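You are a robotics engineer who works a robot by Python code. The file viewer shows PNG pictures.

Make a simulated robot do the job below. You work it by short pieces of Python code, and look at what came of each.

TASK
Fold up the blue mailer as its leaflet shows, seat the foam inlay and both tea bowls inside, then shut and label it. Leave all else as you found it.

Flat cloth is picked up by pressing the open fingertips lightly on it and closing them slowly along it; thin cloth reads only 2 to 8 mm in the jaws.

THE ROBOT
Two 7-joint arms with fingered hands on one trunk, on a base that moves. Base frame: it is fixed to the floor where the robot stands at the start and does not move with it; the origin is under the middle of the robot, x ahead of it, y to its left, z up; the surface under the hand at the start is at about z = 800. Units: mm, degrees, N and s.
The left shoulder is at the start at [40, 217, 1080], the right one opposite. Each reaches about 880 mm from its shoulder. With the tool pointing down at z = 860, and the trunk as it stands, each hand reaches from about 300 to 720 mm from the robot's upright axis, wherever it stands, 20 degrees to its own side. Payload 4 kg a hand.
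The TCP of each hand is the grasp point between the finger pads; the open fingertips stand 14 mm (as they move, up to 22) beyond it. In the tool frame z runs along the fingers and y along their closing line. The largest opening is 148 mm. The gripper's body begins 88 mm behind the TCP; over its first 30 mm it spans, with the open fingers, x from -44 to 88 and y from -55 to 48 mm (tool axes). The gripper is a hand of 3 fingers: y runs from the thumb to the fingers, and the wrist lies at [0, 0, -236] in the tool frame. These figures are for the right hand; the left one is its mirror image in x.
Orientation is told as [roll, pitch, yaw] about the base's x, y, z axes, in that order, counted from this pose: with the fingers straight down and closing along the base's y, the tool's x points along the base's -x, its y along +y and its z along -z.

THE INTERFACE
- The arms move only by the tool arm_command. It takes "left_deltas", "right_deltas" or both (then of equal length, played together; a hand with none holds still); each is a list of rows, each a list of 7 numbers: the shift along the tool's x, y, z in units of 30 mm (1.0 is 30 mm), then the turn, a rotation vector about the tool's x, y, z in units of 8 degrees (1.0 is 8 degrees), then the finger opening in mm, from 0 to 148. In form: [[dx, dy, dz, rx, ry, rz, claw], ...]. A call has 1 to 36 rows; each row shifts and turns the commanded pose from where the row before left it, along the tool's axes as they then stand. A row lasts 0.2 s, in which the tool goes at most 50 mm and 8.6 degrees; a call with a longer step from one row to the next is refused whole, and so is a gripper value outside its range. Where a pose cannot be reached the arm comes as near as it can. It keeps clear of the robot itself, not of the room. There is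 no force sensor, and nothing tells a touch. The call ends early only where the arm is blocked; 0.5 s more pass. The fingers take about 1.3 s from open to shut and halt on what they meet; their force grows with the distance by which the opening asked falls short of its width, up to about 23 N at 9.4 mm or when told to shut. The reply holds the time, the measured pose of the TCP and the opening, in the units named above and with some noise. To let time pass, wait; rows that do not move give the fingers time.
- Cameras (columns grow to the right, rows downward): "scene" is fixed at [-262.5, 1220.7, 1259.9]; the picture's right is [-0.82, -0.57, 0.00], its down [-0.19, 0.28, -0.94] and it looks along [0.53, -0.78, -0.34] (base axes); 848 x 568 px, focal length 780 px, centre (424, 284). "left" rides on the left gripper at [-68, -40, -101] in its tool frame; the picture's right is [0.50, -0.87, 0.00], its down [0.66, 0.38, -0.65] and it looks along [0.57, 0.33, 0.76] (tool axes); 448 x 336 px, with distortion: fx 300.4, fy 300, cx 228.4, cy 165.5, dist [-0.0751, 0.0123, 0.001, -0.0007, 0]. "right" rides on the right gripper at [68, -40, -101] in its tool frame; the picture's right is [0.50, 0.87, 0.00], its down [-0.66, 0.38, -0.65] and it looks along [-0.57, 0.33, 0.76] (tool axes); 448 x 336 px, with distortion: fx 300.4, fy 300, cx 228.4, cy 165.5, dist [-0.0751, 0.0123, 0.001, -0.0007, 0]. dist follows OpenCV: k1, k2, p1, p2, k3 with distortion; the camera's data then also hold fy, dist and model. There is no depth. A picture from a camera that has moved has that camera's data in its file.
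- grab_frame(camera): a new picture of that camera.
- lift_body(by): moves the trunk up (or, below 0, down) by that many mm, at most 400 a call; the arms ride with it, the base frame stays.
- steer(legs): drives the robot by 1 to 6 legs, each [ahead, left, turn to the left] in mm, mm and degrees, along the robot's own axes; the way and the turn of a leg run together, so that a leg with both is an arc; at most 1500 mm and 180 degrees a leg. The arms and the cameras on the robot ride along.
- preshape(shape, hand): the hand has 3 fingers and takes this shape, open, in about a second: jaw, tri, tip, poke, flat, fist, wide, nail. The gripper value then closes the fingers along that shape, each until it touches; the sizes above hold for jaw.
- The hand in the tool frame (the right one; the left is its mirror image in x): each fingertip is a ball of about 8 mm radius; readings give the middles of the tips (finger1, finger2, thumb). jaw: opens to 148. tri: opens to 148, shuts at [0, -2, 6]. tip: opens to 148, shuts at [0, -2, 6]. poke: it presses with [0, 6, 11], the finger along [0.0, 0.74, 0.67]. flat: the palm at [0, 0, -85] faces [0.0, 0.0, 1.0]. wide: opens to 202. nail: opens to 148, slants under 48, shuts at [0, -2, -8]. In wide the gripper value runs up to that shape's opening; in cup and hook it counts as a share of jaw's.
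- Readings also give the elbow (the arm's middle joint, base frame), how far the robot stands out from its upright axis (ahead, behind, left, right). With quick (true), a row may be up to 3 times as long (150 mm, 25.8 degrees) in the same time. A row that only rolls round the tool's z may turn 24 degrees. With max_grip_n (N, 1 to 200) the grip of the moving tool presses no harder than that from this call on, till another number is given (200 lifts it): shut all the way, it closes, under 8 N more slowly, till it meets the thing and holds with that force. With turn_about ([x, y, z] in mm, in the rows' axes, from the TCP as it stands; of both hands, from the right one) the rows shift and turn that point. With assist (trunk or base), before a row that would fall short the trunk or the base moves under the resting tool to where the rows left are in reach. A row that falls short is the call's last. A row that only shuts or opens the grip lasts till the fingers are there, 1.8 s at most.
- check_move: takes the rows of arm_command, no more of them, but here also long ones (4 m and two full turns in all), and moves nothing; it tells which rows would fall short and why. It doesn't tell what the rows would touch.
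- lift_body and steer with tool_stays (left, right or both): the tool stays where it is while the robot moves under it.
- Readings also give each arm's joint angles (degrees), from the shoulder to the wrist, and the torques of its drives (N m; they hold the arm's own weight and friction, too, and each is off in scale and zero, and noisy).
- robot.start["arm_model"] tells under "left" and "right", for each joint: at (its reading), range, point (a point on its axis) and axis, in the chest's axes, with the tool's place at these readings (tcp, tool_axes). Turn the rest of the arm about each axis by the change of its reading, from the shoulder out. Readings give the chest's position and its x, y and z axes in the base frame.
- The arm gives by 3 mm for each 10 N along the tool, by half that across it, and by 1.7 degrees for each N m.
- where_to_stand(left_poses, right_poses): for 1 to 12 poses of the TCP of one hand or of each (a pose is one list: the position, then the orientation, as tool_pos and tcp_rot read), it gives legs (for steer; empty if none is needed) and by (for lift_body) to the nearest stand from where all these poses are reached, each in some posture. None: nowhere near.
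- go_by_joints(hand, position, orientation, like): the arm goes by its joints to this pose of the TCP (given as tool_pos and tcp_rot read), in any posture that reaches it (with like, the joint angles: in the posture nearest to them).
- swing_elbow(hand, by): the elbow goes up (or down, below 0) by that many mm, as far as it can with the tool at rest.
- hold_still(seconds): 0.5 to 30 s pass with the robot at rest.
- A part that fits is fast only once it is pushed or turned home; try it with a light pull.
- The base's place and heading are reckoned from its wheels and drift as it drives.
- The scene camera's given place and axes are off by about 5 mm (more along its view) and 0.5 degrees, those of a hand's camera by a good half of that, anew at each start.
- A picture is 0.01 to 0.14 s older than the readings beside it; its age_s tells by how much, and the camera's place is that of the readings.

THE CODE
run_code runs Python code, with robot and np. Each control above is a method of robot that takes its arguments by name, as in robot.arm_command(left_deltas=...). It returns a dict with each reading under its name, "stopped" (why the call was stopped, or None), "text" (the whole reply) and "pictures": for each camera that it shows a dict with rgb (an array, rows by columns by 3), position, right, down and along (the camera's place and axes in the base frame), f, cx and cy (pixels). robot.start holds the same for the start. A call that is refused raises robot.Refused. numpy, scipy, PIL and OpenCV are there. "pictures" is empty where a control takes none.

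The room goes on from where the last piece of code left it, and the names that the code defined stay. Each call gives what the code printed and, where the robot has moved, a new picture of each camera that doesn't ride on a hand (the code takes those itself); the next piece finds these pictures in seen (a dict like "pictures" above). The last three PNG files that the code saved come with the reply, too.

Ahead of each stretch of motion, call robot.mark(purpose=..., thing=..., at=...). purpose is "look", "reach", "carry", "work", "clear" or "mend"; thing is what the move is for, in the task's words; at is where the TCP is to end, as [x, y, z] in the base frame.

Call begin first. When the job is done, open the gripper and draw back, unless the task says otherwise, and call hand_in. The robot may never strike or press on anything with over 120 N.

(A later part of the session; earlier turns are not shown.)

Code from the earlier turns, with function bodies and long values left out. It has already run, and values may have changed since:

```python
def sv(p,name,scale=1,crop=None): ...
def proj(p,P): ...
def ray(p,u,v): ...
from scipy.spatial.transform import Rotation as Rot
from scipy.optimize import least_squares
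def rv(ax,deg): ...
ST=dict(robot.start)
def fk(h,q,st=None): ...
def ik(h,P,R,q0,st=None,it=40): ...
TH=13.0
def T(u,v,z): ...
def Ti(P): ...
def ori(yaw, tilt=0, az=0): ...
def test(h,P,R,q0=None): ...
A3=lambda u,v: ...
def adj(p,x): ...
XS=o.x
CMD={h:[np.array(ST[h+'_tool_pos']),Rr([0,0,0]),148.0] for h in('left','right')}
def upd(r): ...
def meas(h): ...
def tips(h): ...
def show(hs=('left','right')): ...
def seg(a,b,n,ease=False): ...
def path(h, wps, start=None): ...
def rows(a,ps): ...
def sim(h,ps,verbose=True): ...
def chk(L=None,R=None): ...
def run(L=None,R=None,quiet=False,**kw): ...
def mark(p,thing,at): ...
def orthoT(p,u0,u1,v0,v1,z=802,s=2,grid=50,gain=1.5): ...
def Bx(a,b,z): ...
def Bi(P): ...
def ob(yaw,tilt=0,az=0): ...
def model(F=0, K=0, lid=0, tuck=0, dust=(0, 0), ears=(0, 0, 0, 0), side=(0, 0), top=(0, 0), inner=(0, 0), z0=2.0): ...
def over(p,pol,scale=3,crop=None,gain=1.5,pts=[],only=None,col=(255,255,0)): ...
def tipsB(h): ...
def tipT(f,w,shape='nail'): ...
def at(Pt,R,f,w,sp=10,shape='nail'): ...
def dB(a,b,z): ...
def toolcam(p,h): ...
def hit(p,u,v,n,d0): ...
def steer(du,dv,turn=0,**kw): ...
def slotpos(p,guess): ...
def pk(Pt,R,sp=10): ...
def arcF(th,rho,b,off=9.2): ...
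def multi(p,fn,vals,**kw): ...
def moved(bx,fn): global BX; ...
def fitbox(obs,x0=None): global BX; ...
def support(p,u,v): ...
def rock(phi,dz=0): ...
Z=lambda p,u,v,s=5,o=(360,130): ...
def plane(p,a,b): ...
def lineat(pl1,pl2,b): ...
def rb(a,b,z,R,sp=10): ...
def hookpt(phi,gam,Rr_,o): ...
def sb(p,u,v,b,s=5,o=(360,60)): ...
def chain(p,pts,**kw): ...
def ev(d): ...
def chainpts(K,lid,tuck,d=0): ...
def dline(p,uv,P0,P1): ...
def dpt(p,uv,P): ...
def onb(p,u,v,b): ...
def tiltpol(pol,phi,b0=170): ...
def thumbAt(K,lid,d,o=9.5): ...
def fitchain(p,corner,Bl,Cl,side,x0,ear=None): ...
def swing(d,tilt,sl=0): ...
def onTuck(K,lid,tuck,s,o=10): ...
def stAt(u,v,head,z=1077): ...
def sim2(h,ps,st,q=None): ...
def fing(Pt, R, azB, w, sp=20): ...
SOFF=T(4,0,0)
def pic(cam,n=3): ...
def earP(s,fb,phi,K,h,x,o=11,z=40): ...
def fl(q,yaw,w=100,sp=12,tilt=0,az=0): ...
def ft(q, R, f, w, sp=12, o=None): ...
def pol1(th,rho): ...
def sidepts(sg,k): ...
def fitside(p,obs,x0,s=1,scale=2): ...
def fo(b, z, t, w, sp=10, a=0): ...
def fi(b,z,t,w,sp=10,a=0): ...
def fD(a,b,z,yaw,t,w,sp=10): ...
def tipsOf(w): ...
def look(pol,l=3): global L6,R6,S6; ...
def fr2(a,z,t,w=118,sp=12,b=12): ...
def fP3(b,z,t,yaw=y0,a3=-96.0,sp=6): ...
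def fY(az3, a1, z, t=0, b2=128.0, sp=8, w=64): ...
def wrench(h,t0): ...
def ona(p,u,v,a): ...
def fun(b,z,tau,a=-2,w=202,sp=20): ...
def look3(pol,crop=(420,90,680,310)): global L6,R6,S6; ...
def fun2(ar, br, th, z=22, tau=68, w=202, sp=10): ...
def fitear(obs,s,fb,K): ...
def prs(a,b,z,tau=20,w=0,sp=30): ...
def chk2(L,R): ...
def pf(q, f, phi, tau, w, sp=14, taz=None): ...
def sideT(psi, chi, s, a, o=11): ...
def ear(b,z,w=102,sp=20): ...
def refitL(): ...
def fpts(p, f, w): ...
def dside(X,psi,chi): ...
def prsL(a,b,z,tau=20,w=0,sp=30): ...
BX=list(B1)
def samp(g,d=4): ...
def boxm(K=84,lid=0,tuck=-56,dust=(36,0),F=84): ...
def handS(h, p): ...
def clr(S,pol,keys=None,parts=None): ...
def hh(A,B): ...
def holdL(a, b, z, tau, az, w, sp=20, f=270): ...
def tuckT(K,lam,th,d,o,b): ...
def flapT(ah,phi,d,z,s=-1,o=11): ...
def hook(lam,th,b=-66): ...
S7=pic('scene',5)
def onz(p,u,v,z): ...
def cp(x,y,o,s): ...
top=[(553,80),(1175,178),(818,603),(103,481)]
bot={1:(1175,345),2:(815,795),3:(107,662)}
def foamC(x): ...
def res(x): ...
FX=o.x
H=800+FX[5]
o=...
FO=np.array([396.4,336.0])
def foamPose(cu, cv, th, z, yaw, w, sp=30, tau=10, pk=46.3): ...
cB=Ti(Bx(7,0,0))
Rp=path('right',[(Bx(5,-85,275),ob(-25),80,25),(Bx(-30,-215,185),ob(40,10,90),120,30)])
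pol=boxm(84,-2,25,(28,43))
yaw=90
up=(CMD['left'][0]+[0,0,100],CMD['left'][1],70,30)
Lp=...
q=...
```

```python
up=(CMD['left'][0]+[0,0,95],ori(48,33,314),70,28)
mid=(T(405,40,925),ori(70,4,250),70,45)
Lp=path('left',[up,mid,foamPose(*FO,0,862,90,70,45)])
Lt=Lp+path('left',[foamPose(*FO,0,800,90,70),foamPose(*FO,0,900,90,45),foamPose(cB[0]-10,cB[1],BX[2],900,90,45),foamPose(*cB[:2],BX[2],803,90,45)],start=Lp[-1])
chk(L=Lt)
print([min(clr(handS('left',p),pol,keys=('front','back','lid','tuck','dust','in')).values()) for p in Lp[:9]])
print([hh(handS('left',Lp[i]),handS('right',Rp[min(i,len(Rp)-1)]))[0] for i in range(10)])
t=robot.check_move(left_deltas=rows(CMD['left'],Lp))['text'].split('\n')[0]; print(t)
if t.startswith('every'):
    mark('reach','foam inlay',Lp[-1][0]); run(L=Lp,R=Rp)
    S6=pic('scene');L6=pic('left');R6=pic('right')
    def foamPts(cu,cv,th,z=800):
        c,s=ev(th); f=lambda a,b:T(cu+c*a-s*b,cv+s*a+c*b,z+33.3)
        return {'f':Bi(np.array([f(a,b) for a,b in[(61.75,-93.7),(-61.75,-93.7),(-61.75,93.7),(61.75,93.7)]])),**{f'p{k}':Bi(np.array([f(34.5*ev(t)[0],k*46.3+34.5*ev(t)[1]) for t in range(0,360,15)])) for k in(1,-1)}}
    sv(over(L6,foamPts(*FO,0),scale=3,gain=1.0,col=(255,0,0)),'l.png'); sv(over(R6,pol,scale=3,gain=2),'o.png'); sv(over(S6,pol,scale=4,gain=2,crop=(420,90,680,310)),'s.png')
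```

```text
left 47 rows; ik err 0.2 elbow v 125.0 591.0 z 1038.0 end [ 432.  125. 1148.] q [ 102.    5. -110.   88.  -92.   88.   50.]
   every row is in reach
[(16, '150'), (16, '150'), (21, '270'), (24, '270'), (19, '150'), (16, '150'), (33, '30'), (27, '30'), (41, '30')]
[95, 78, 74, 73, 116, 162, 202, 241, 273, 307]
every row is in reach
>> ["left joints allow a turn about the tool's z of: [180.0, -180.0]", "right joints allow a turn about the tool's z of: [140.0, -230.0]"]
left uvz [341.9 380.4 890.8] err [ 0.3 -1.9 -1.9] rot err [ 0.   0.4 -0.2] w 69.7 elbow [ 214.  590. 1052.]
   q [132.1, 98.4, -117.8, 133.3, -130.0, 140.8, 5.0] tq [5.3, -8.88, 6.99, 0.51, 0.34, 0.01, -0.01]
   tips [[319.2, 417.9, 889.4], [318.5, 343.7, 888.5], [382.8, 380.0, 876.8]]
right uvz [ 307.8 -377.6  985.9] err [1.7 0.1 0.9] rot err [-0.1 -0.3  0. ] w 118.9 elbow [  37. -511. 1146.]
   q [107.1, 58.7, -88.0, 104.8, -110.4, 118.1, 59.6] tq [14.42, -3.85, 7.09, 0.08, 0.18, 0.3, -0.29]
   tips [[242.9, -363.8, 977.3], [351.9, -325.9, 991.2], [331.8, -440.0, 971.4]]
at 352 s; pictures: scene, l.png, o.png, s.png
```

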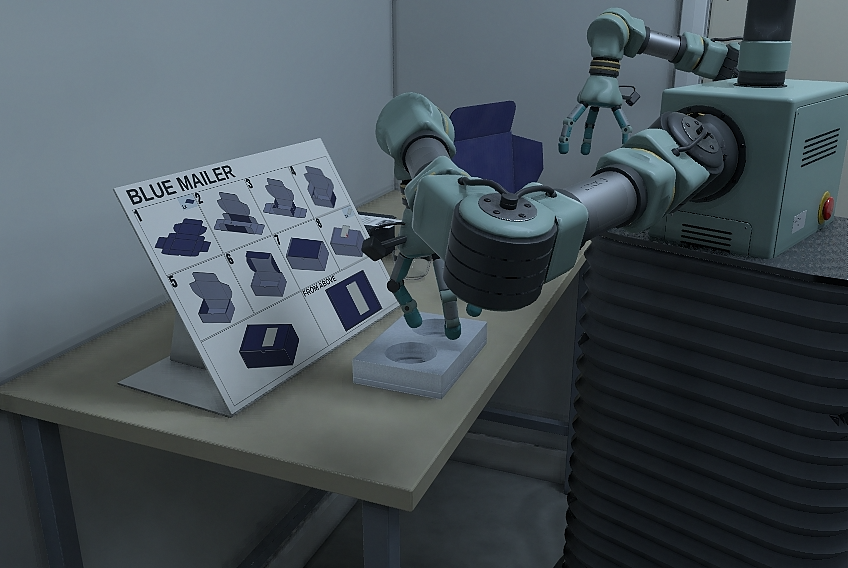

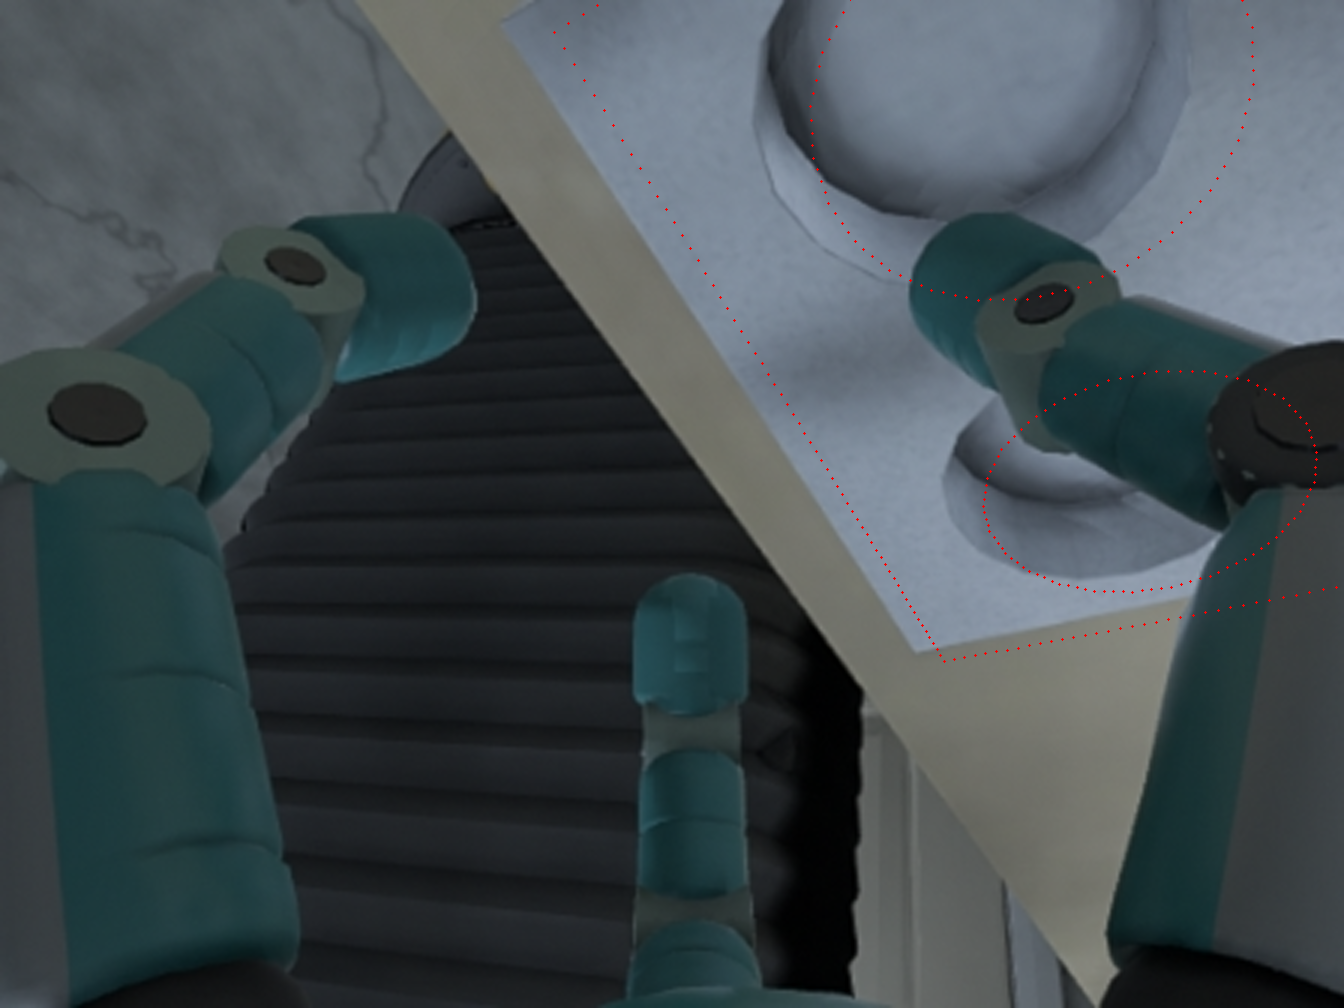

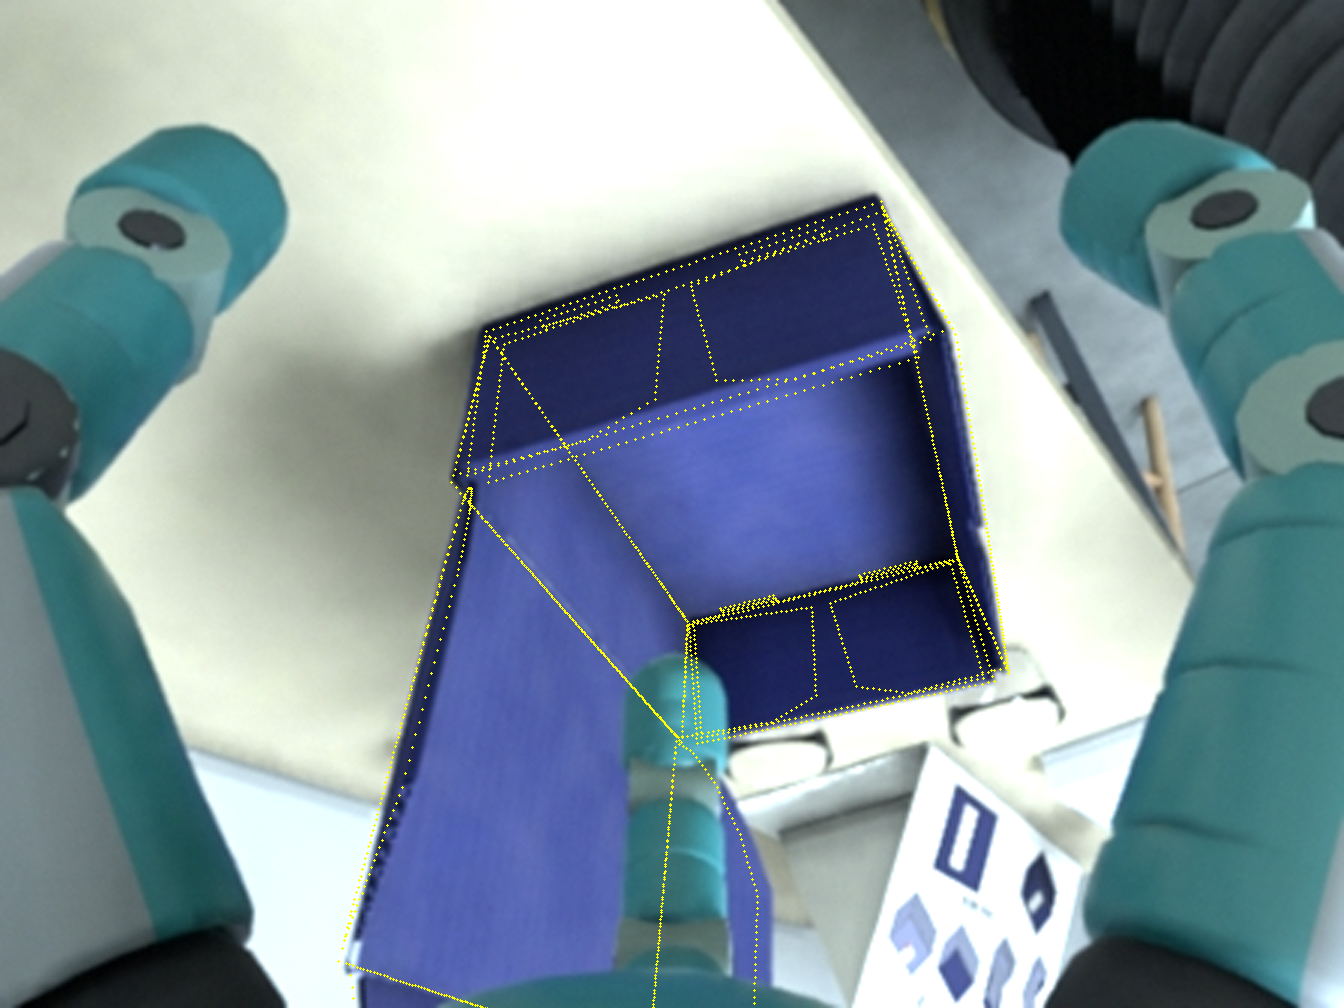

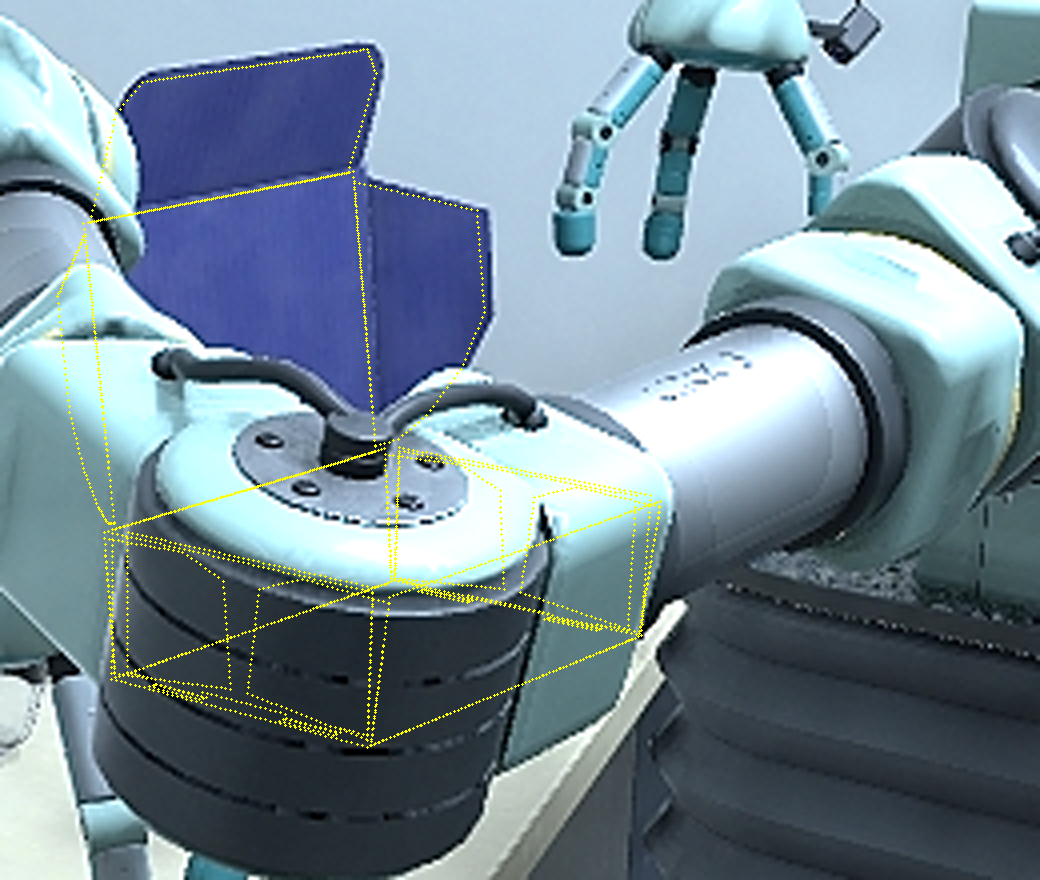

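```python
for x,y in[(503,20),(918,652)]: print(Ti(onz(L6,*cp(x,y,(0,0),3),833.3)).round(1))
pk=[(756,120),(775,195),(830,252),(890,280),(1188,70),(1170,150),(1120,220)]
X=np.array([Ti(onz(L6,*cp(x,y,(0,0),3),833.3))[:2] for x,y in pk]); o=least_squares(lambda c:np.linalg.norm(X-c[:2],axis=1)-c[2],[390,380,35]); print(o.x.round(1),o.fun.round(1))
sv(over(S6,foamPts(*FO,0),scale=7,gain=1.5,crop=(340,250,510,410),pts=tipsB('left')),'s.png')
sv(over(L6,{},scale=2,gain=1.3,pts=tipsB('left')),'l.png')
print(ST['robot x, y, heading'],XS,SOFF)
```

```text
[328.1 435.6 833.3]
[329.3 249.4 833.3]
[388.5 388.4  34.1] [-0.1  0.5 -0.2 -0.4 -0.4  0.2  0.4]
[-29.7, 51.1, -6.8] [ 0.04750657 -0.31906873  0.33529193  4.50563396  2.67766372  1.73952003] [3.89748026 0.89980422 0.        ]
at 352 s; pictures: s.png, l.png
```

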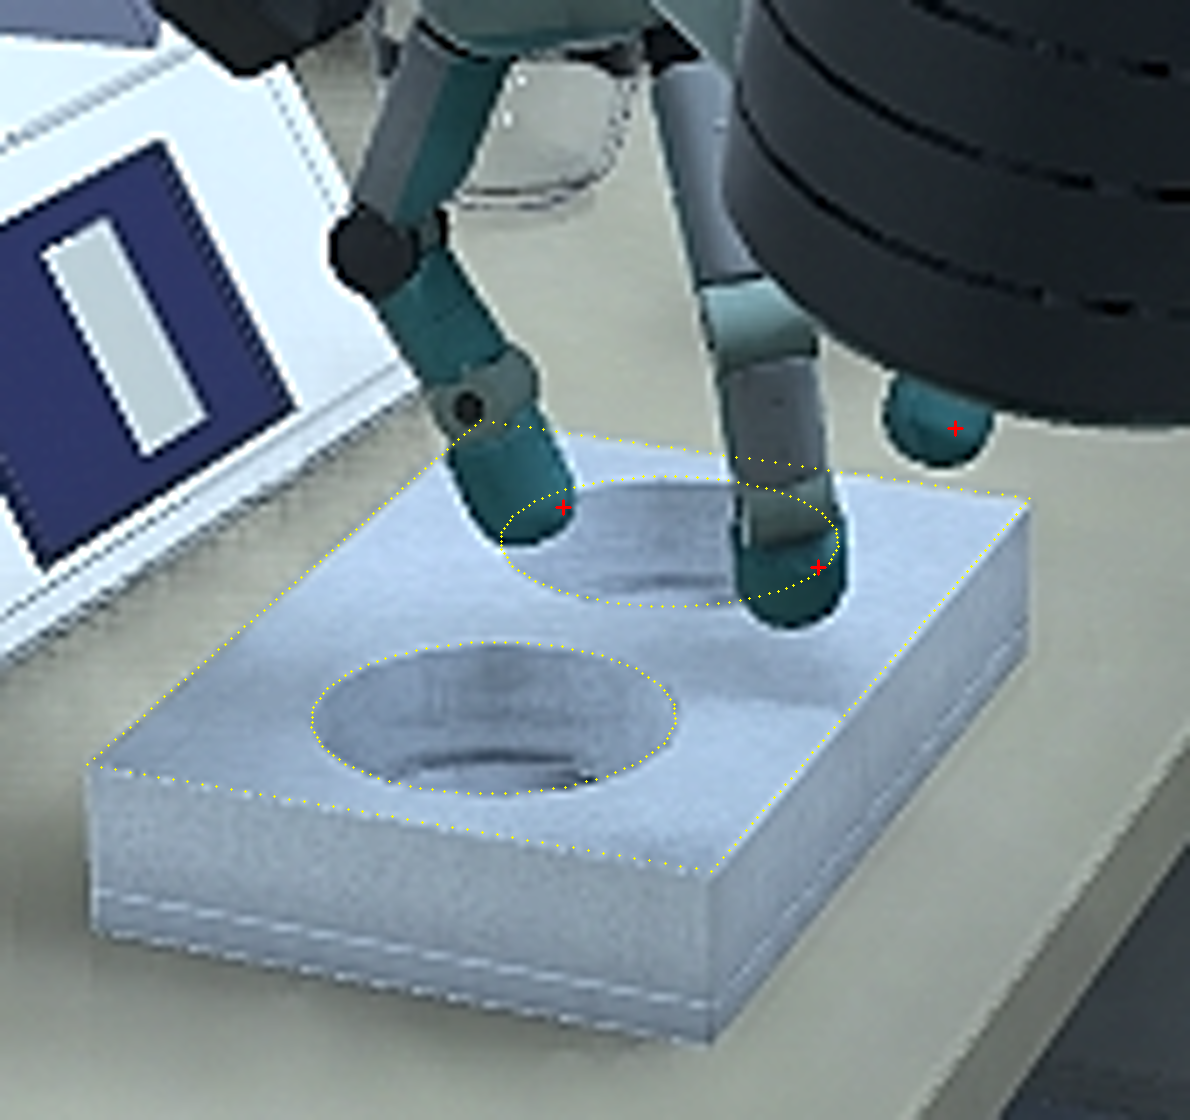

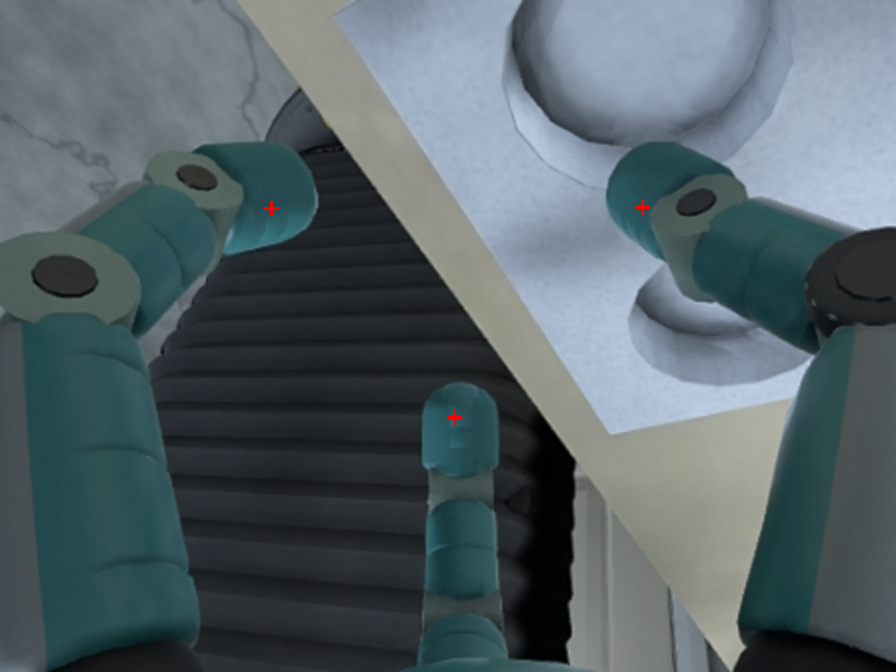

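```python
FO=np.array([390.8,342.5])
g=foamPose(*FO,0.3,801.5,90,70,16)
Lp=path('left',[foamPose(*FO,0.3,826,90,70,20),g])
mark('reach','foam inlay',g[0]); run(L=Lp,max_grip_n=12,quiet=True)
print([Ti(t).round(1) for t in tipsB('left')])
run(L=[[g[0],g[1],0.]]*3)
print(ST['left_fingertips'])
L6=pic('left');S6=pic('scene')
sv(over(L6,foamPts(*FO,0.3),scale=2,gain=1.3,col=(255,0,0)),'l.png'); sv(over(S6,{},scale=6,gain=1.5,crop=(340,250,510,410)),'s.png')
```

```text
>> ["left joints allow a turn about the tool's z of: [190.0, -190.0]"]
[array([312.8, 424.3, 829.3]), array([312.9, 350.1, 828.7]), array([376.9, 387. , 817.5])]
>> ["left joints allow a turn about the tool's z of: [190.0, -190.0]"]
left uvz [336.  386.9 831.6] err [ 0.1 -1.6 -0.6] rot err [-0.1 -0.  -0.1] w 23.3 elbow [ 189.  596. 1039.]
   q [127.6, 102.1, -125.5, 134.3, -131.2, 127.2, 10.6] tq [4.33, -7.06, 6.66, 0.99, 0.13, -0.2, -0.04]
   tips [[326.7, 399.5, 825.2], [325.6, 374.9, 825.1], [365.5, 386.0, 819.2]]
[[-12.6, 8.0, 7.9], [12.0, 9.1, 8.2], [1.0, -31.2, 7.1]]
at 355 s; pictures: scene, l.png, s.png
```

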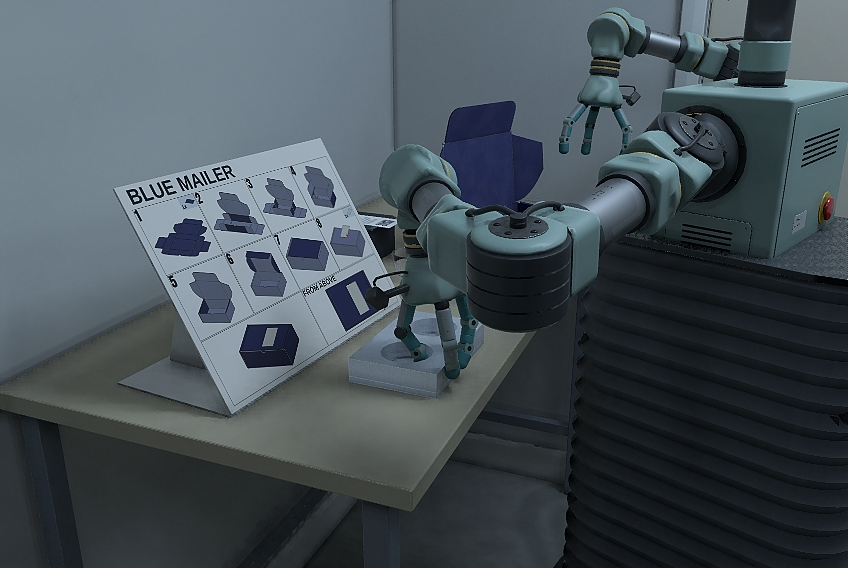

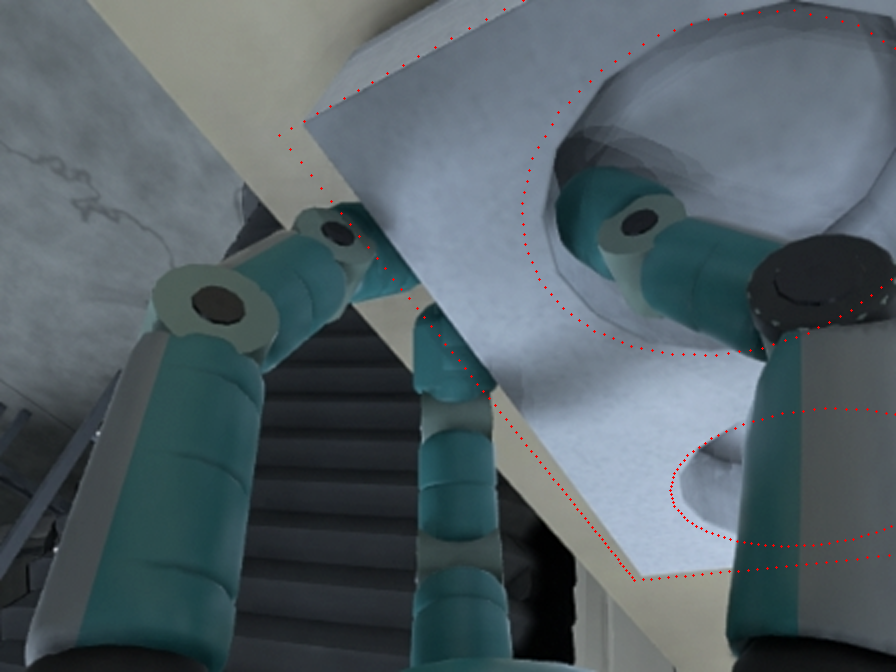

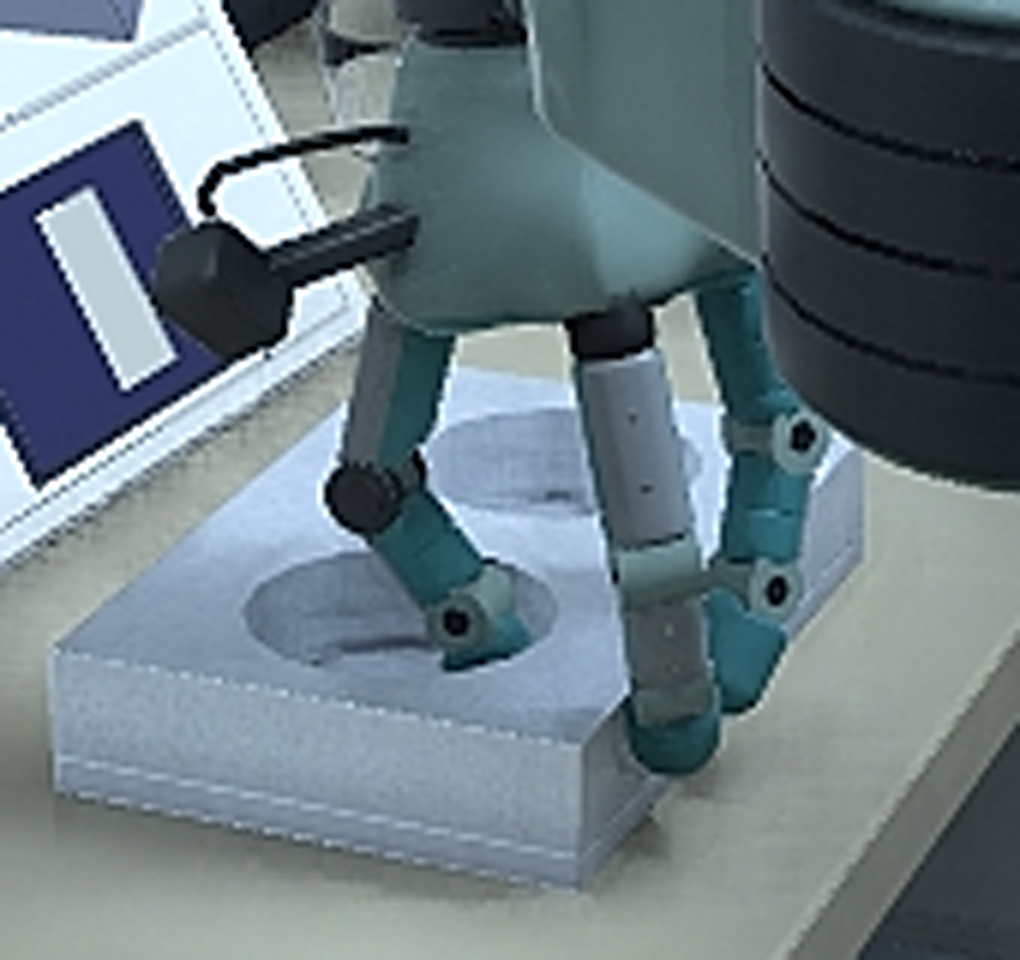

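```python
L6=pic('left');S6=pic('scene',5)
r=robot.check_move(left_deltas=[[0,0,0,0,0,0,0]]); 
print({k:r[k] for k in r if 'finger' in k or 'width' in k})
sv(over(L6,foamPts(*FO,0.3),scale=3,gain=1.3,col=(255,0,0)),'l.png'); sv(over(S6,foamPts(396.3,336.5,0),scale=8,gain=1.5,crop=(340,300,500,410)),'s.png')
```

```text
{'left fingertips at the last pose, as now bent (base frame)': [[228.0, 463.0, 824.0], [233.0, 440.0, 824.0], [269.0, 460.0, 818.0]]}
at 355 s; pictures: scene, l.png, s.png
```

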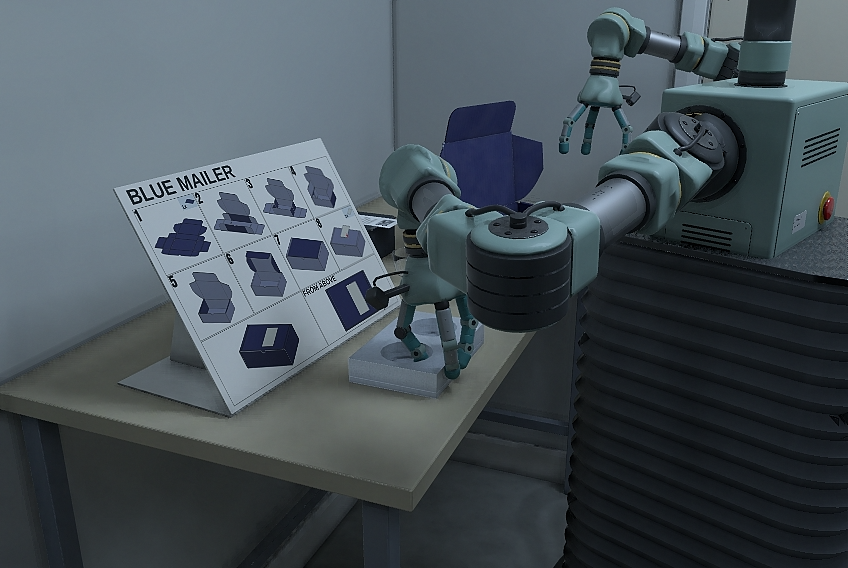

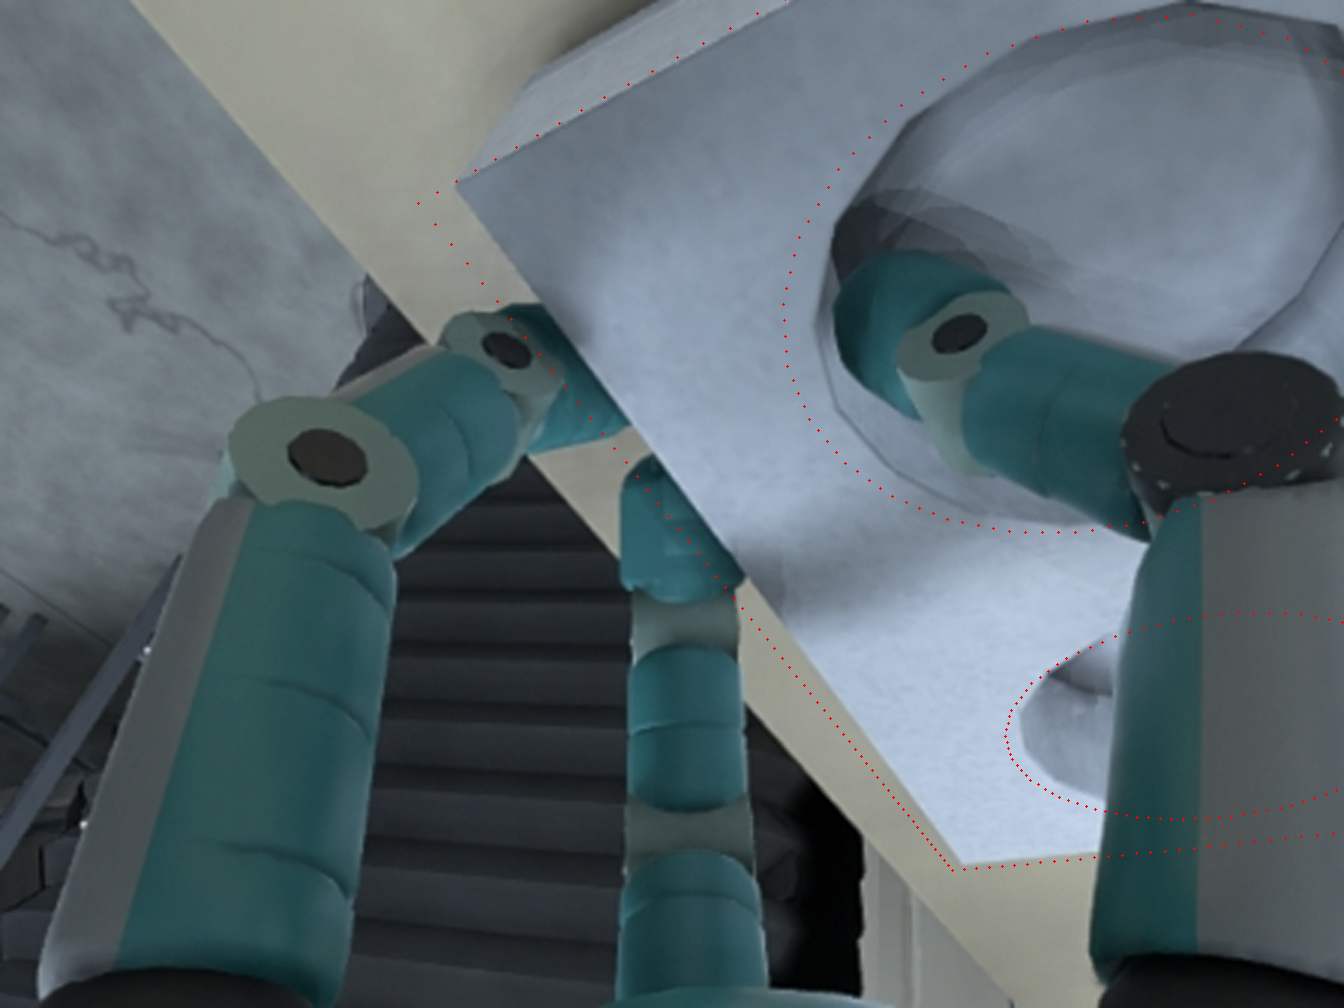

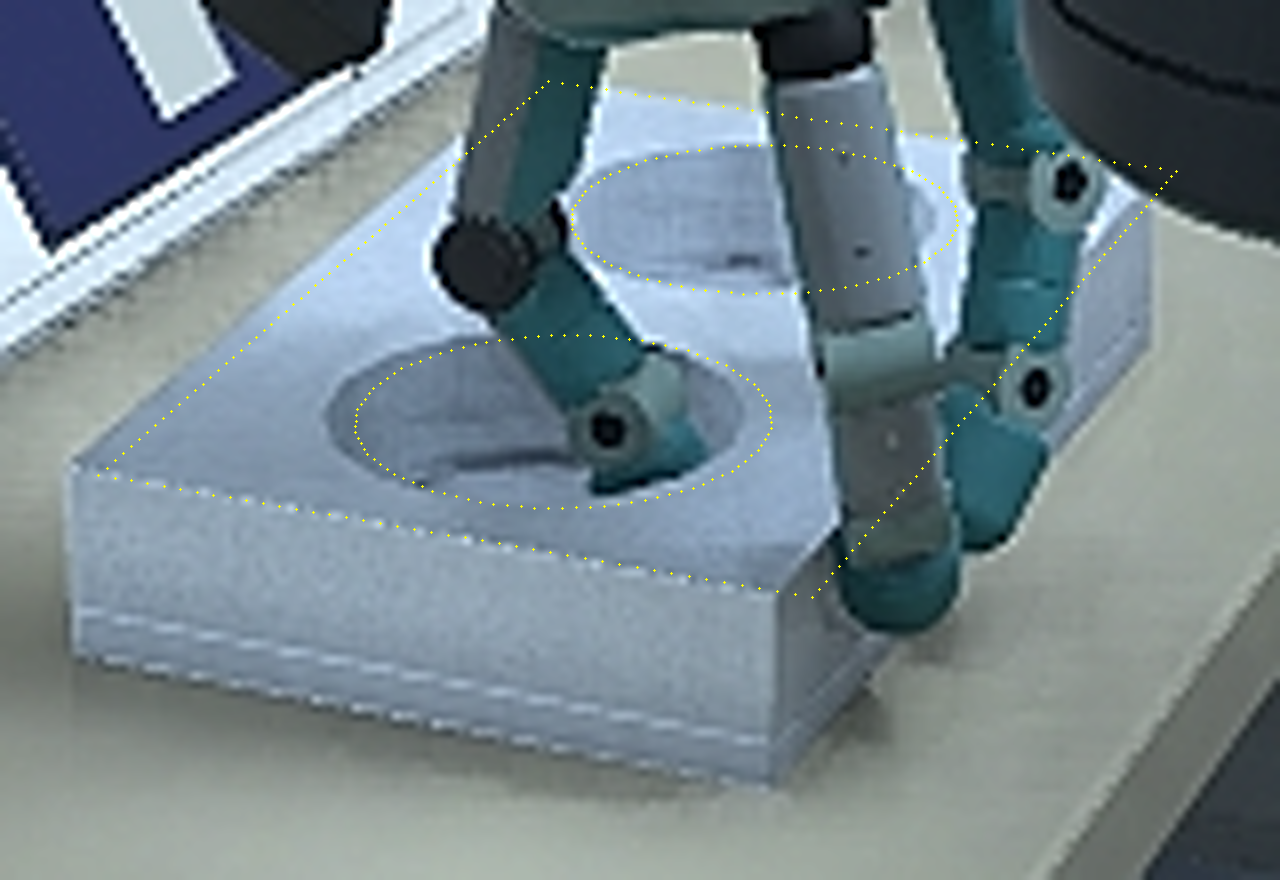

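```python
Pm,Rm=meas('left')
FH=(Rm.T@(T(395.0,342.5,800.5)-Pm),Rm.T@rv([0,0,1],TH+0.3))   # foam bottom centre and axes in the hand
def fp(P,th,sp=30,w=0.):
    R=rv([0,0,1],TH+th)@FH[1].T; return (np.array(P)-R@FH[0],R,w,sp)
Lp=path('left',[fp(T(395,342,820),0.3,11),fp(T(395,325,865),0,24),fp(T(396,250,897),-3,40),fp(Bx(-14,50,97),BX[2]+2,44),fp(Bx(2,0,88),BX[2],24)])
t=robot.check_move(left_deltas=rows(CMD['left'],Lp))['text'].split('\n')[0]; print(t,len(Lp))
def foamNow():
    Pm,Rm=meas('left'); C=Pm+Rm@FH[0]; A=Rm@FH[1]; f=lambda a,b,z=33.3:C+A@np.array([a,b,z])
    q=[(61.75,-93.7),(-61.75,-93.7),(-61.75,93.7),(61.75,93.7)]
    return {'f':Bi(np.array([f(a,b) for a,b in q])),'fb':Bi(np.array([f(a,b,0) for a,b in q])),**{f'p{k}':Bi(np.array([f(34.5*ev(t)[0],k*46.3+34.5*ev(t)[1]) for t in range(0,360,15)])) for k in(1,-1)}}
if t.startswith('every'):
    mark('carry','foam inlay',Lp[-1][0]); run(L=Lp); print(ST['left_fingertips'])
    pp={k:v for k,v in pol.items() if k in('front','back','in0','in1','lid')}
    look3({**pp,**foamNow()})
```

```text
every row is in reach 18
>> ["left joints allow a turn about the tool's z of: [210.0, -130.0]"]
left uvz [ 372.2 -125.2  918.1] err [-0.4 -0.  -1. ] rot err [-0.1  0.   0. ] w 23.6 elbow [ 428.  141. 1191.]
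   q [108.5, 7.3, -102.2, 91.0, -91.9, 98.7, 47.6] tq [18.81, 1.72, 7.91, -1.17, 0.22, -0.02, -0.03]
   tips [[369.9, -116.8, 913.6], [365.8, -129.4, 914.4], [401.4, -136.6, 905.5]]
[[-7.1, 4.2, 5.3], [6.2, 3.8, 4.4], [0.3, -33.1, 7.0]]
[array([-62.2,  51.7, 113.6]), array([-61.7,  38.4, 114.4]), array([-25.8,  44.2, 105.5])] [array([ -95.3, -223.8,  177.7]), array([  -6.5, -150.1,  191.4]), array([  14.7, -264. ,  171.7])]
at 360 s; pictures: scene, l.png, s.png, o.png
```

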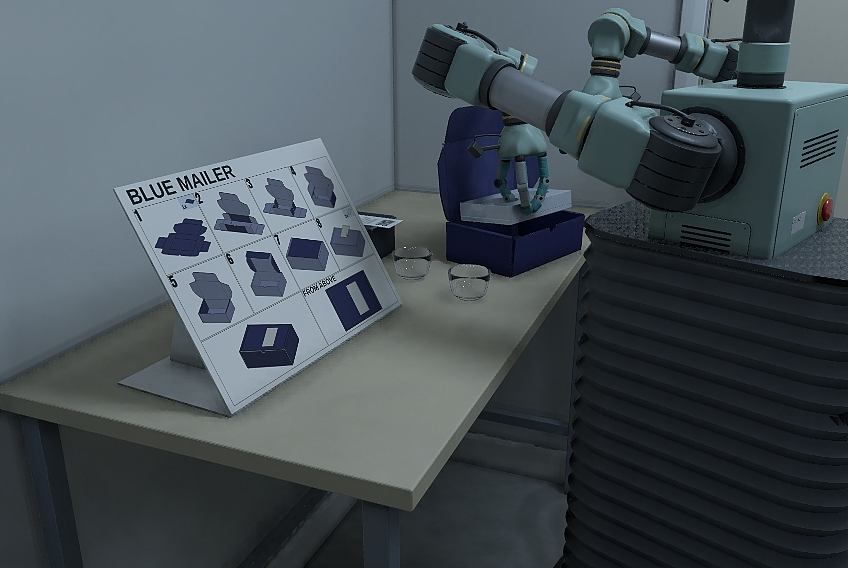

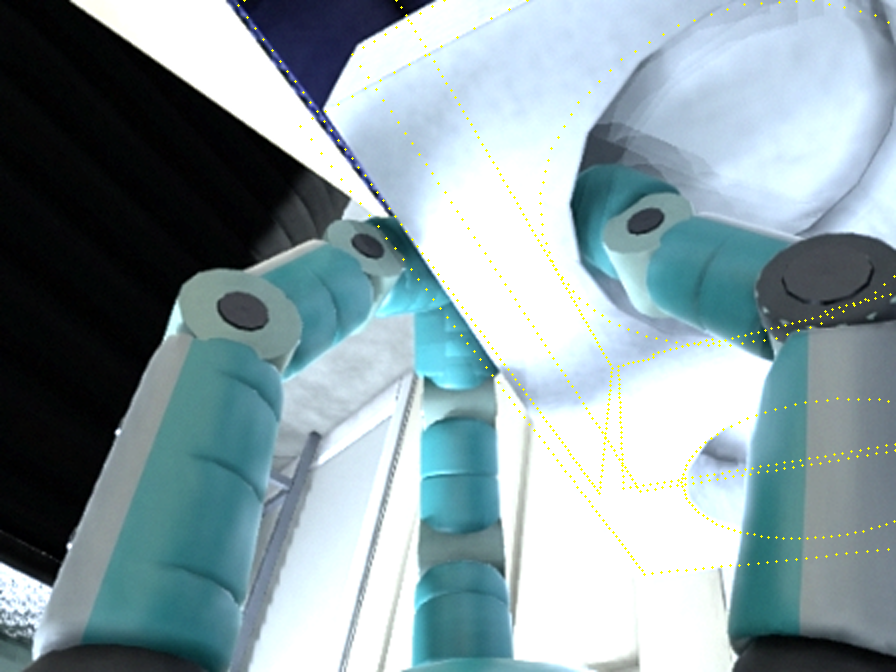

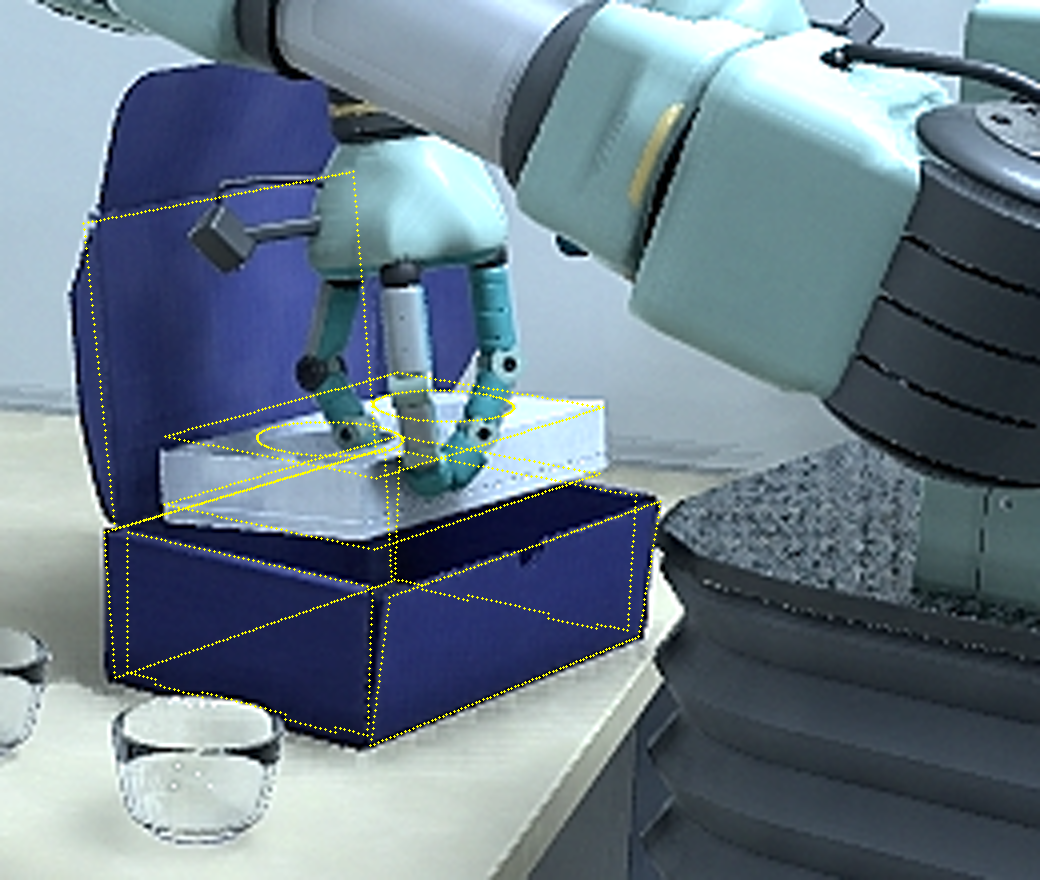

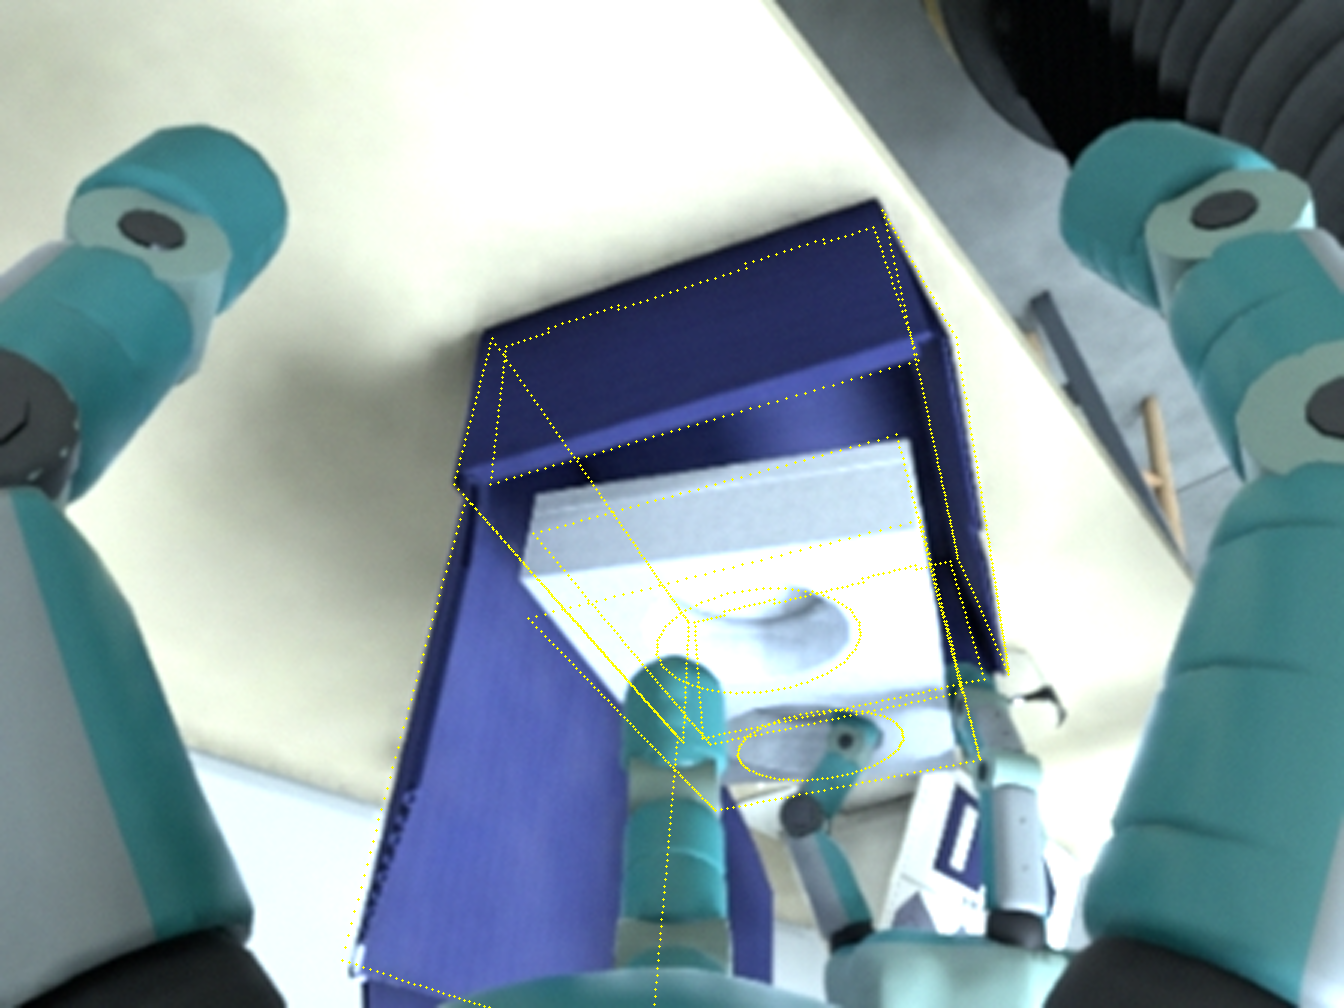

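```python
def fitfoam(obs,x0):
    def res(x):
        A=Rot.from_rotvec(np.radians(x[3:])).as_matrix(); r=[]
        for p,uv,(i,j,k) in obs:
            r+=dpt(p,uv,Bx(*(x[:3]+A@np.array([61.75*i,93.7*j,33.3*k]))))
        return r
    o=least_squares(res,x0); print(o.x.round(1),np.round(o.fun,1)); return o.x
r_=lambda x,y:cp(x,y,(0,0),3); s_=lambda x,y:cp(x,y,(420,90),4); l_=lambda x,y:cp(x,y,(0,0),2)
obs=[(R6,r_(537,492),(1,-1,0)),(R6,r_(908,438),(-1,-1,0)),(R6,r_(521,580),(1,-1,1)),(R6,r_(922,528),(-1,-1,1)),
(S6,s_(161,447),(1,1,1)),(S6,s_(162,520),(1,1,0)),(S6,s_(372,541),(-1,1,0)),(S6,s_(604,400),(-1,-1,1)),(S6,s_(607,468),(-1,-1,0)),
(L6,l_(325,108),(-1,1,1)),(L6,l_(358,45),(-1,1,0))]
x=fitfoam(obs,np.array([2,0,85,0,5,0.]))
print(Bi(meas('left')[0]))
```

```text
[ 2.3 -2.6 84.3  0.7  6.4 -2.4] [ 0.9  2.4  0.5  0.9  0.8  0.5 -0.2  0.3  0.1  2.1  1.8  0.  -2.4 -1.2
  0.   1.6 -0.5  1.2  1.1  2.   1.5  1.4]
[-57.16795306  44.58030493 118.1       ]
at 360 s; pictures: none, as the robot has not moved
```

```python
Pm,Rm=meas('left'); RB=rv([0,0,1],TH+BX[2])
FH=(Rm.T@(Bx(*x[:3])-Pm),Rm.T@RB@Rot.from_rotvec(np.radians(x[3:])).as_matrix())
def fq(a,b,z,pitch,sp=20,w=0.):
    R=RB@rv([0,1,0],pitch)@FH[1].T; return (Bx(a,b,z)-R@FH[0],R,w,sp)
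Lp=path('left',[fq(6,-0.5,55,3.4,16),fq(8,-0.5,16,3.4,16),fq(8,-0.5,1,3.4,7)])
print(clr(handS('left',(Lp[-1][0],Lp[-1][1],5)),pol,keys=('front','in0')))
t0=np.array(ST['left_joint torques'])
mark('carry','foam inlay',Lp[-1][0]); run(L=Lp); print(ST['left_fingertips'],wrench('left',t0))
look3({**pp,**foamNow()})
```

```text
{'front': (-4, '150'), 'in0': (12, '150')}
>> ["left joints allow a turn about the tool's z of: [230.0, -140.0]"]
left uvz [ 373.4 -127.7  832.3] err [-0.6 -1.6  1.2] rot err [-0.2 -0.2 -0.2] w 23.6 elbow [ 442.  137. 1139.]
   q [100.1, 7.6, -105.8, 95.6, -100.2, 88.3, 59.2] tq [17.82, 1.25, 6.53, -0.96, 0.06, -0.27, 0.01]
   tips [[371.0, -118.3, 828.4], [366.1, -131.3, 827.5], [402.5, -137.6, 823.2]]
[[-8.2, 4.8, 4.4], [5.7, 5.2, 5.6], [0.0, -31.5, 5.4]] (array([0.4, 0.2, 3.7]), array([-0.14,  0.43,  0.02]))
[array([-60.7,  50.7,  28.4]), array([-60.7,  36.7,  27.5]), array([-24.5,  43.7,  23.2])] [array([ -95.4, -224.2,  177.7]), array([  -6.9, -150.2,  191.6]), array([  14.7, -264. ,  171.8])]
at 362 s; pictures: scene, l.png, s.png, o.png
```

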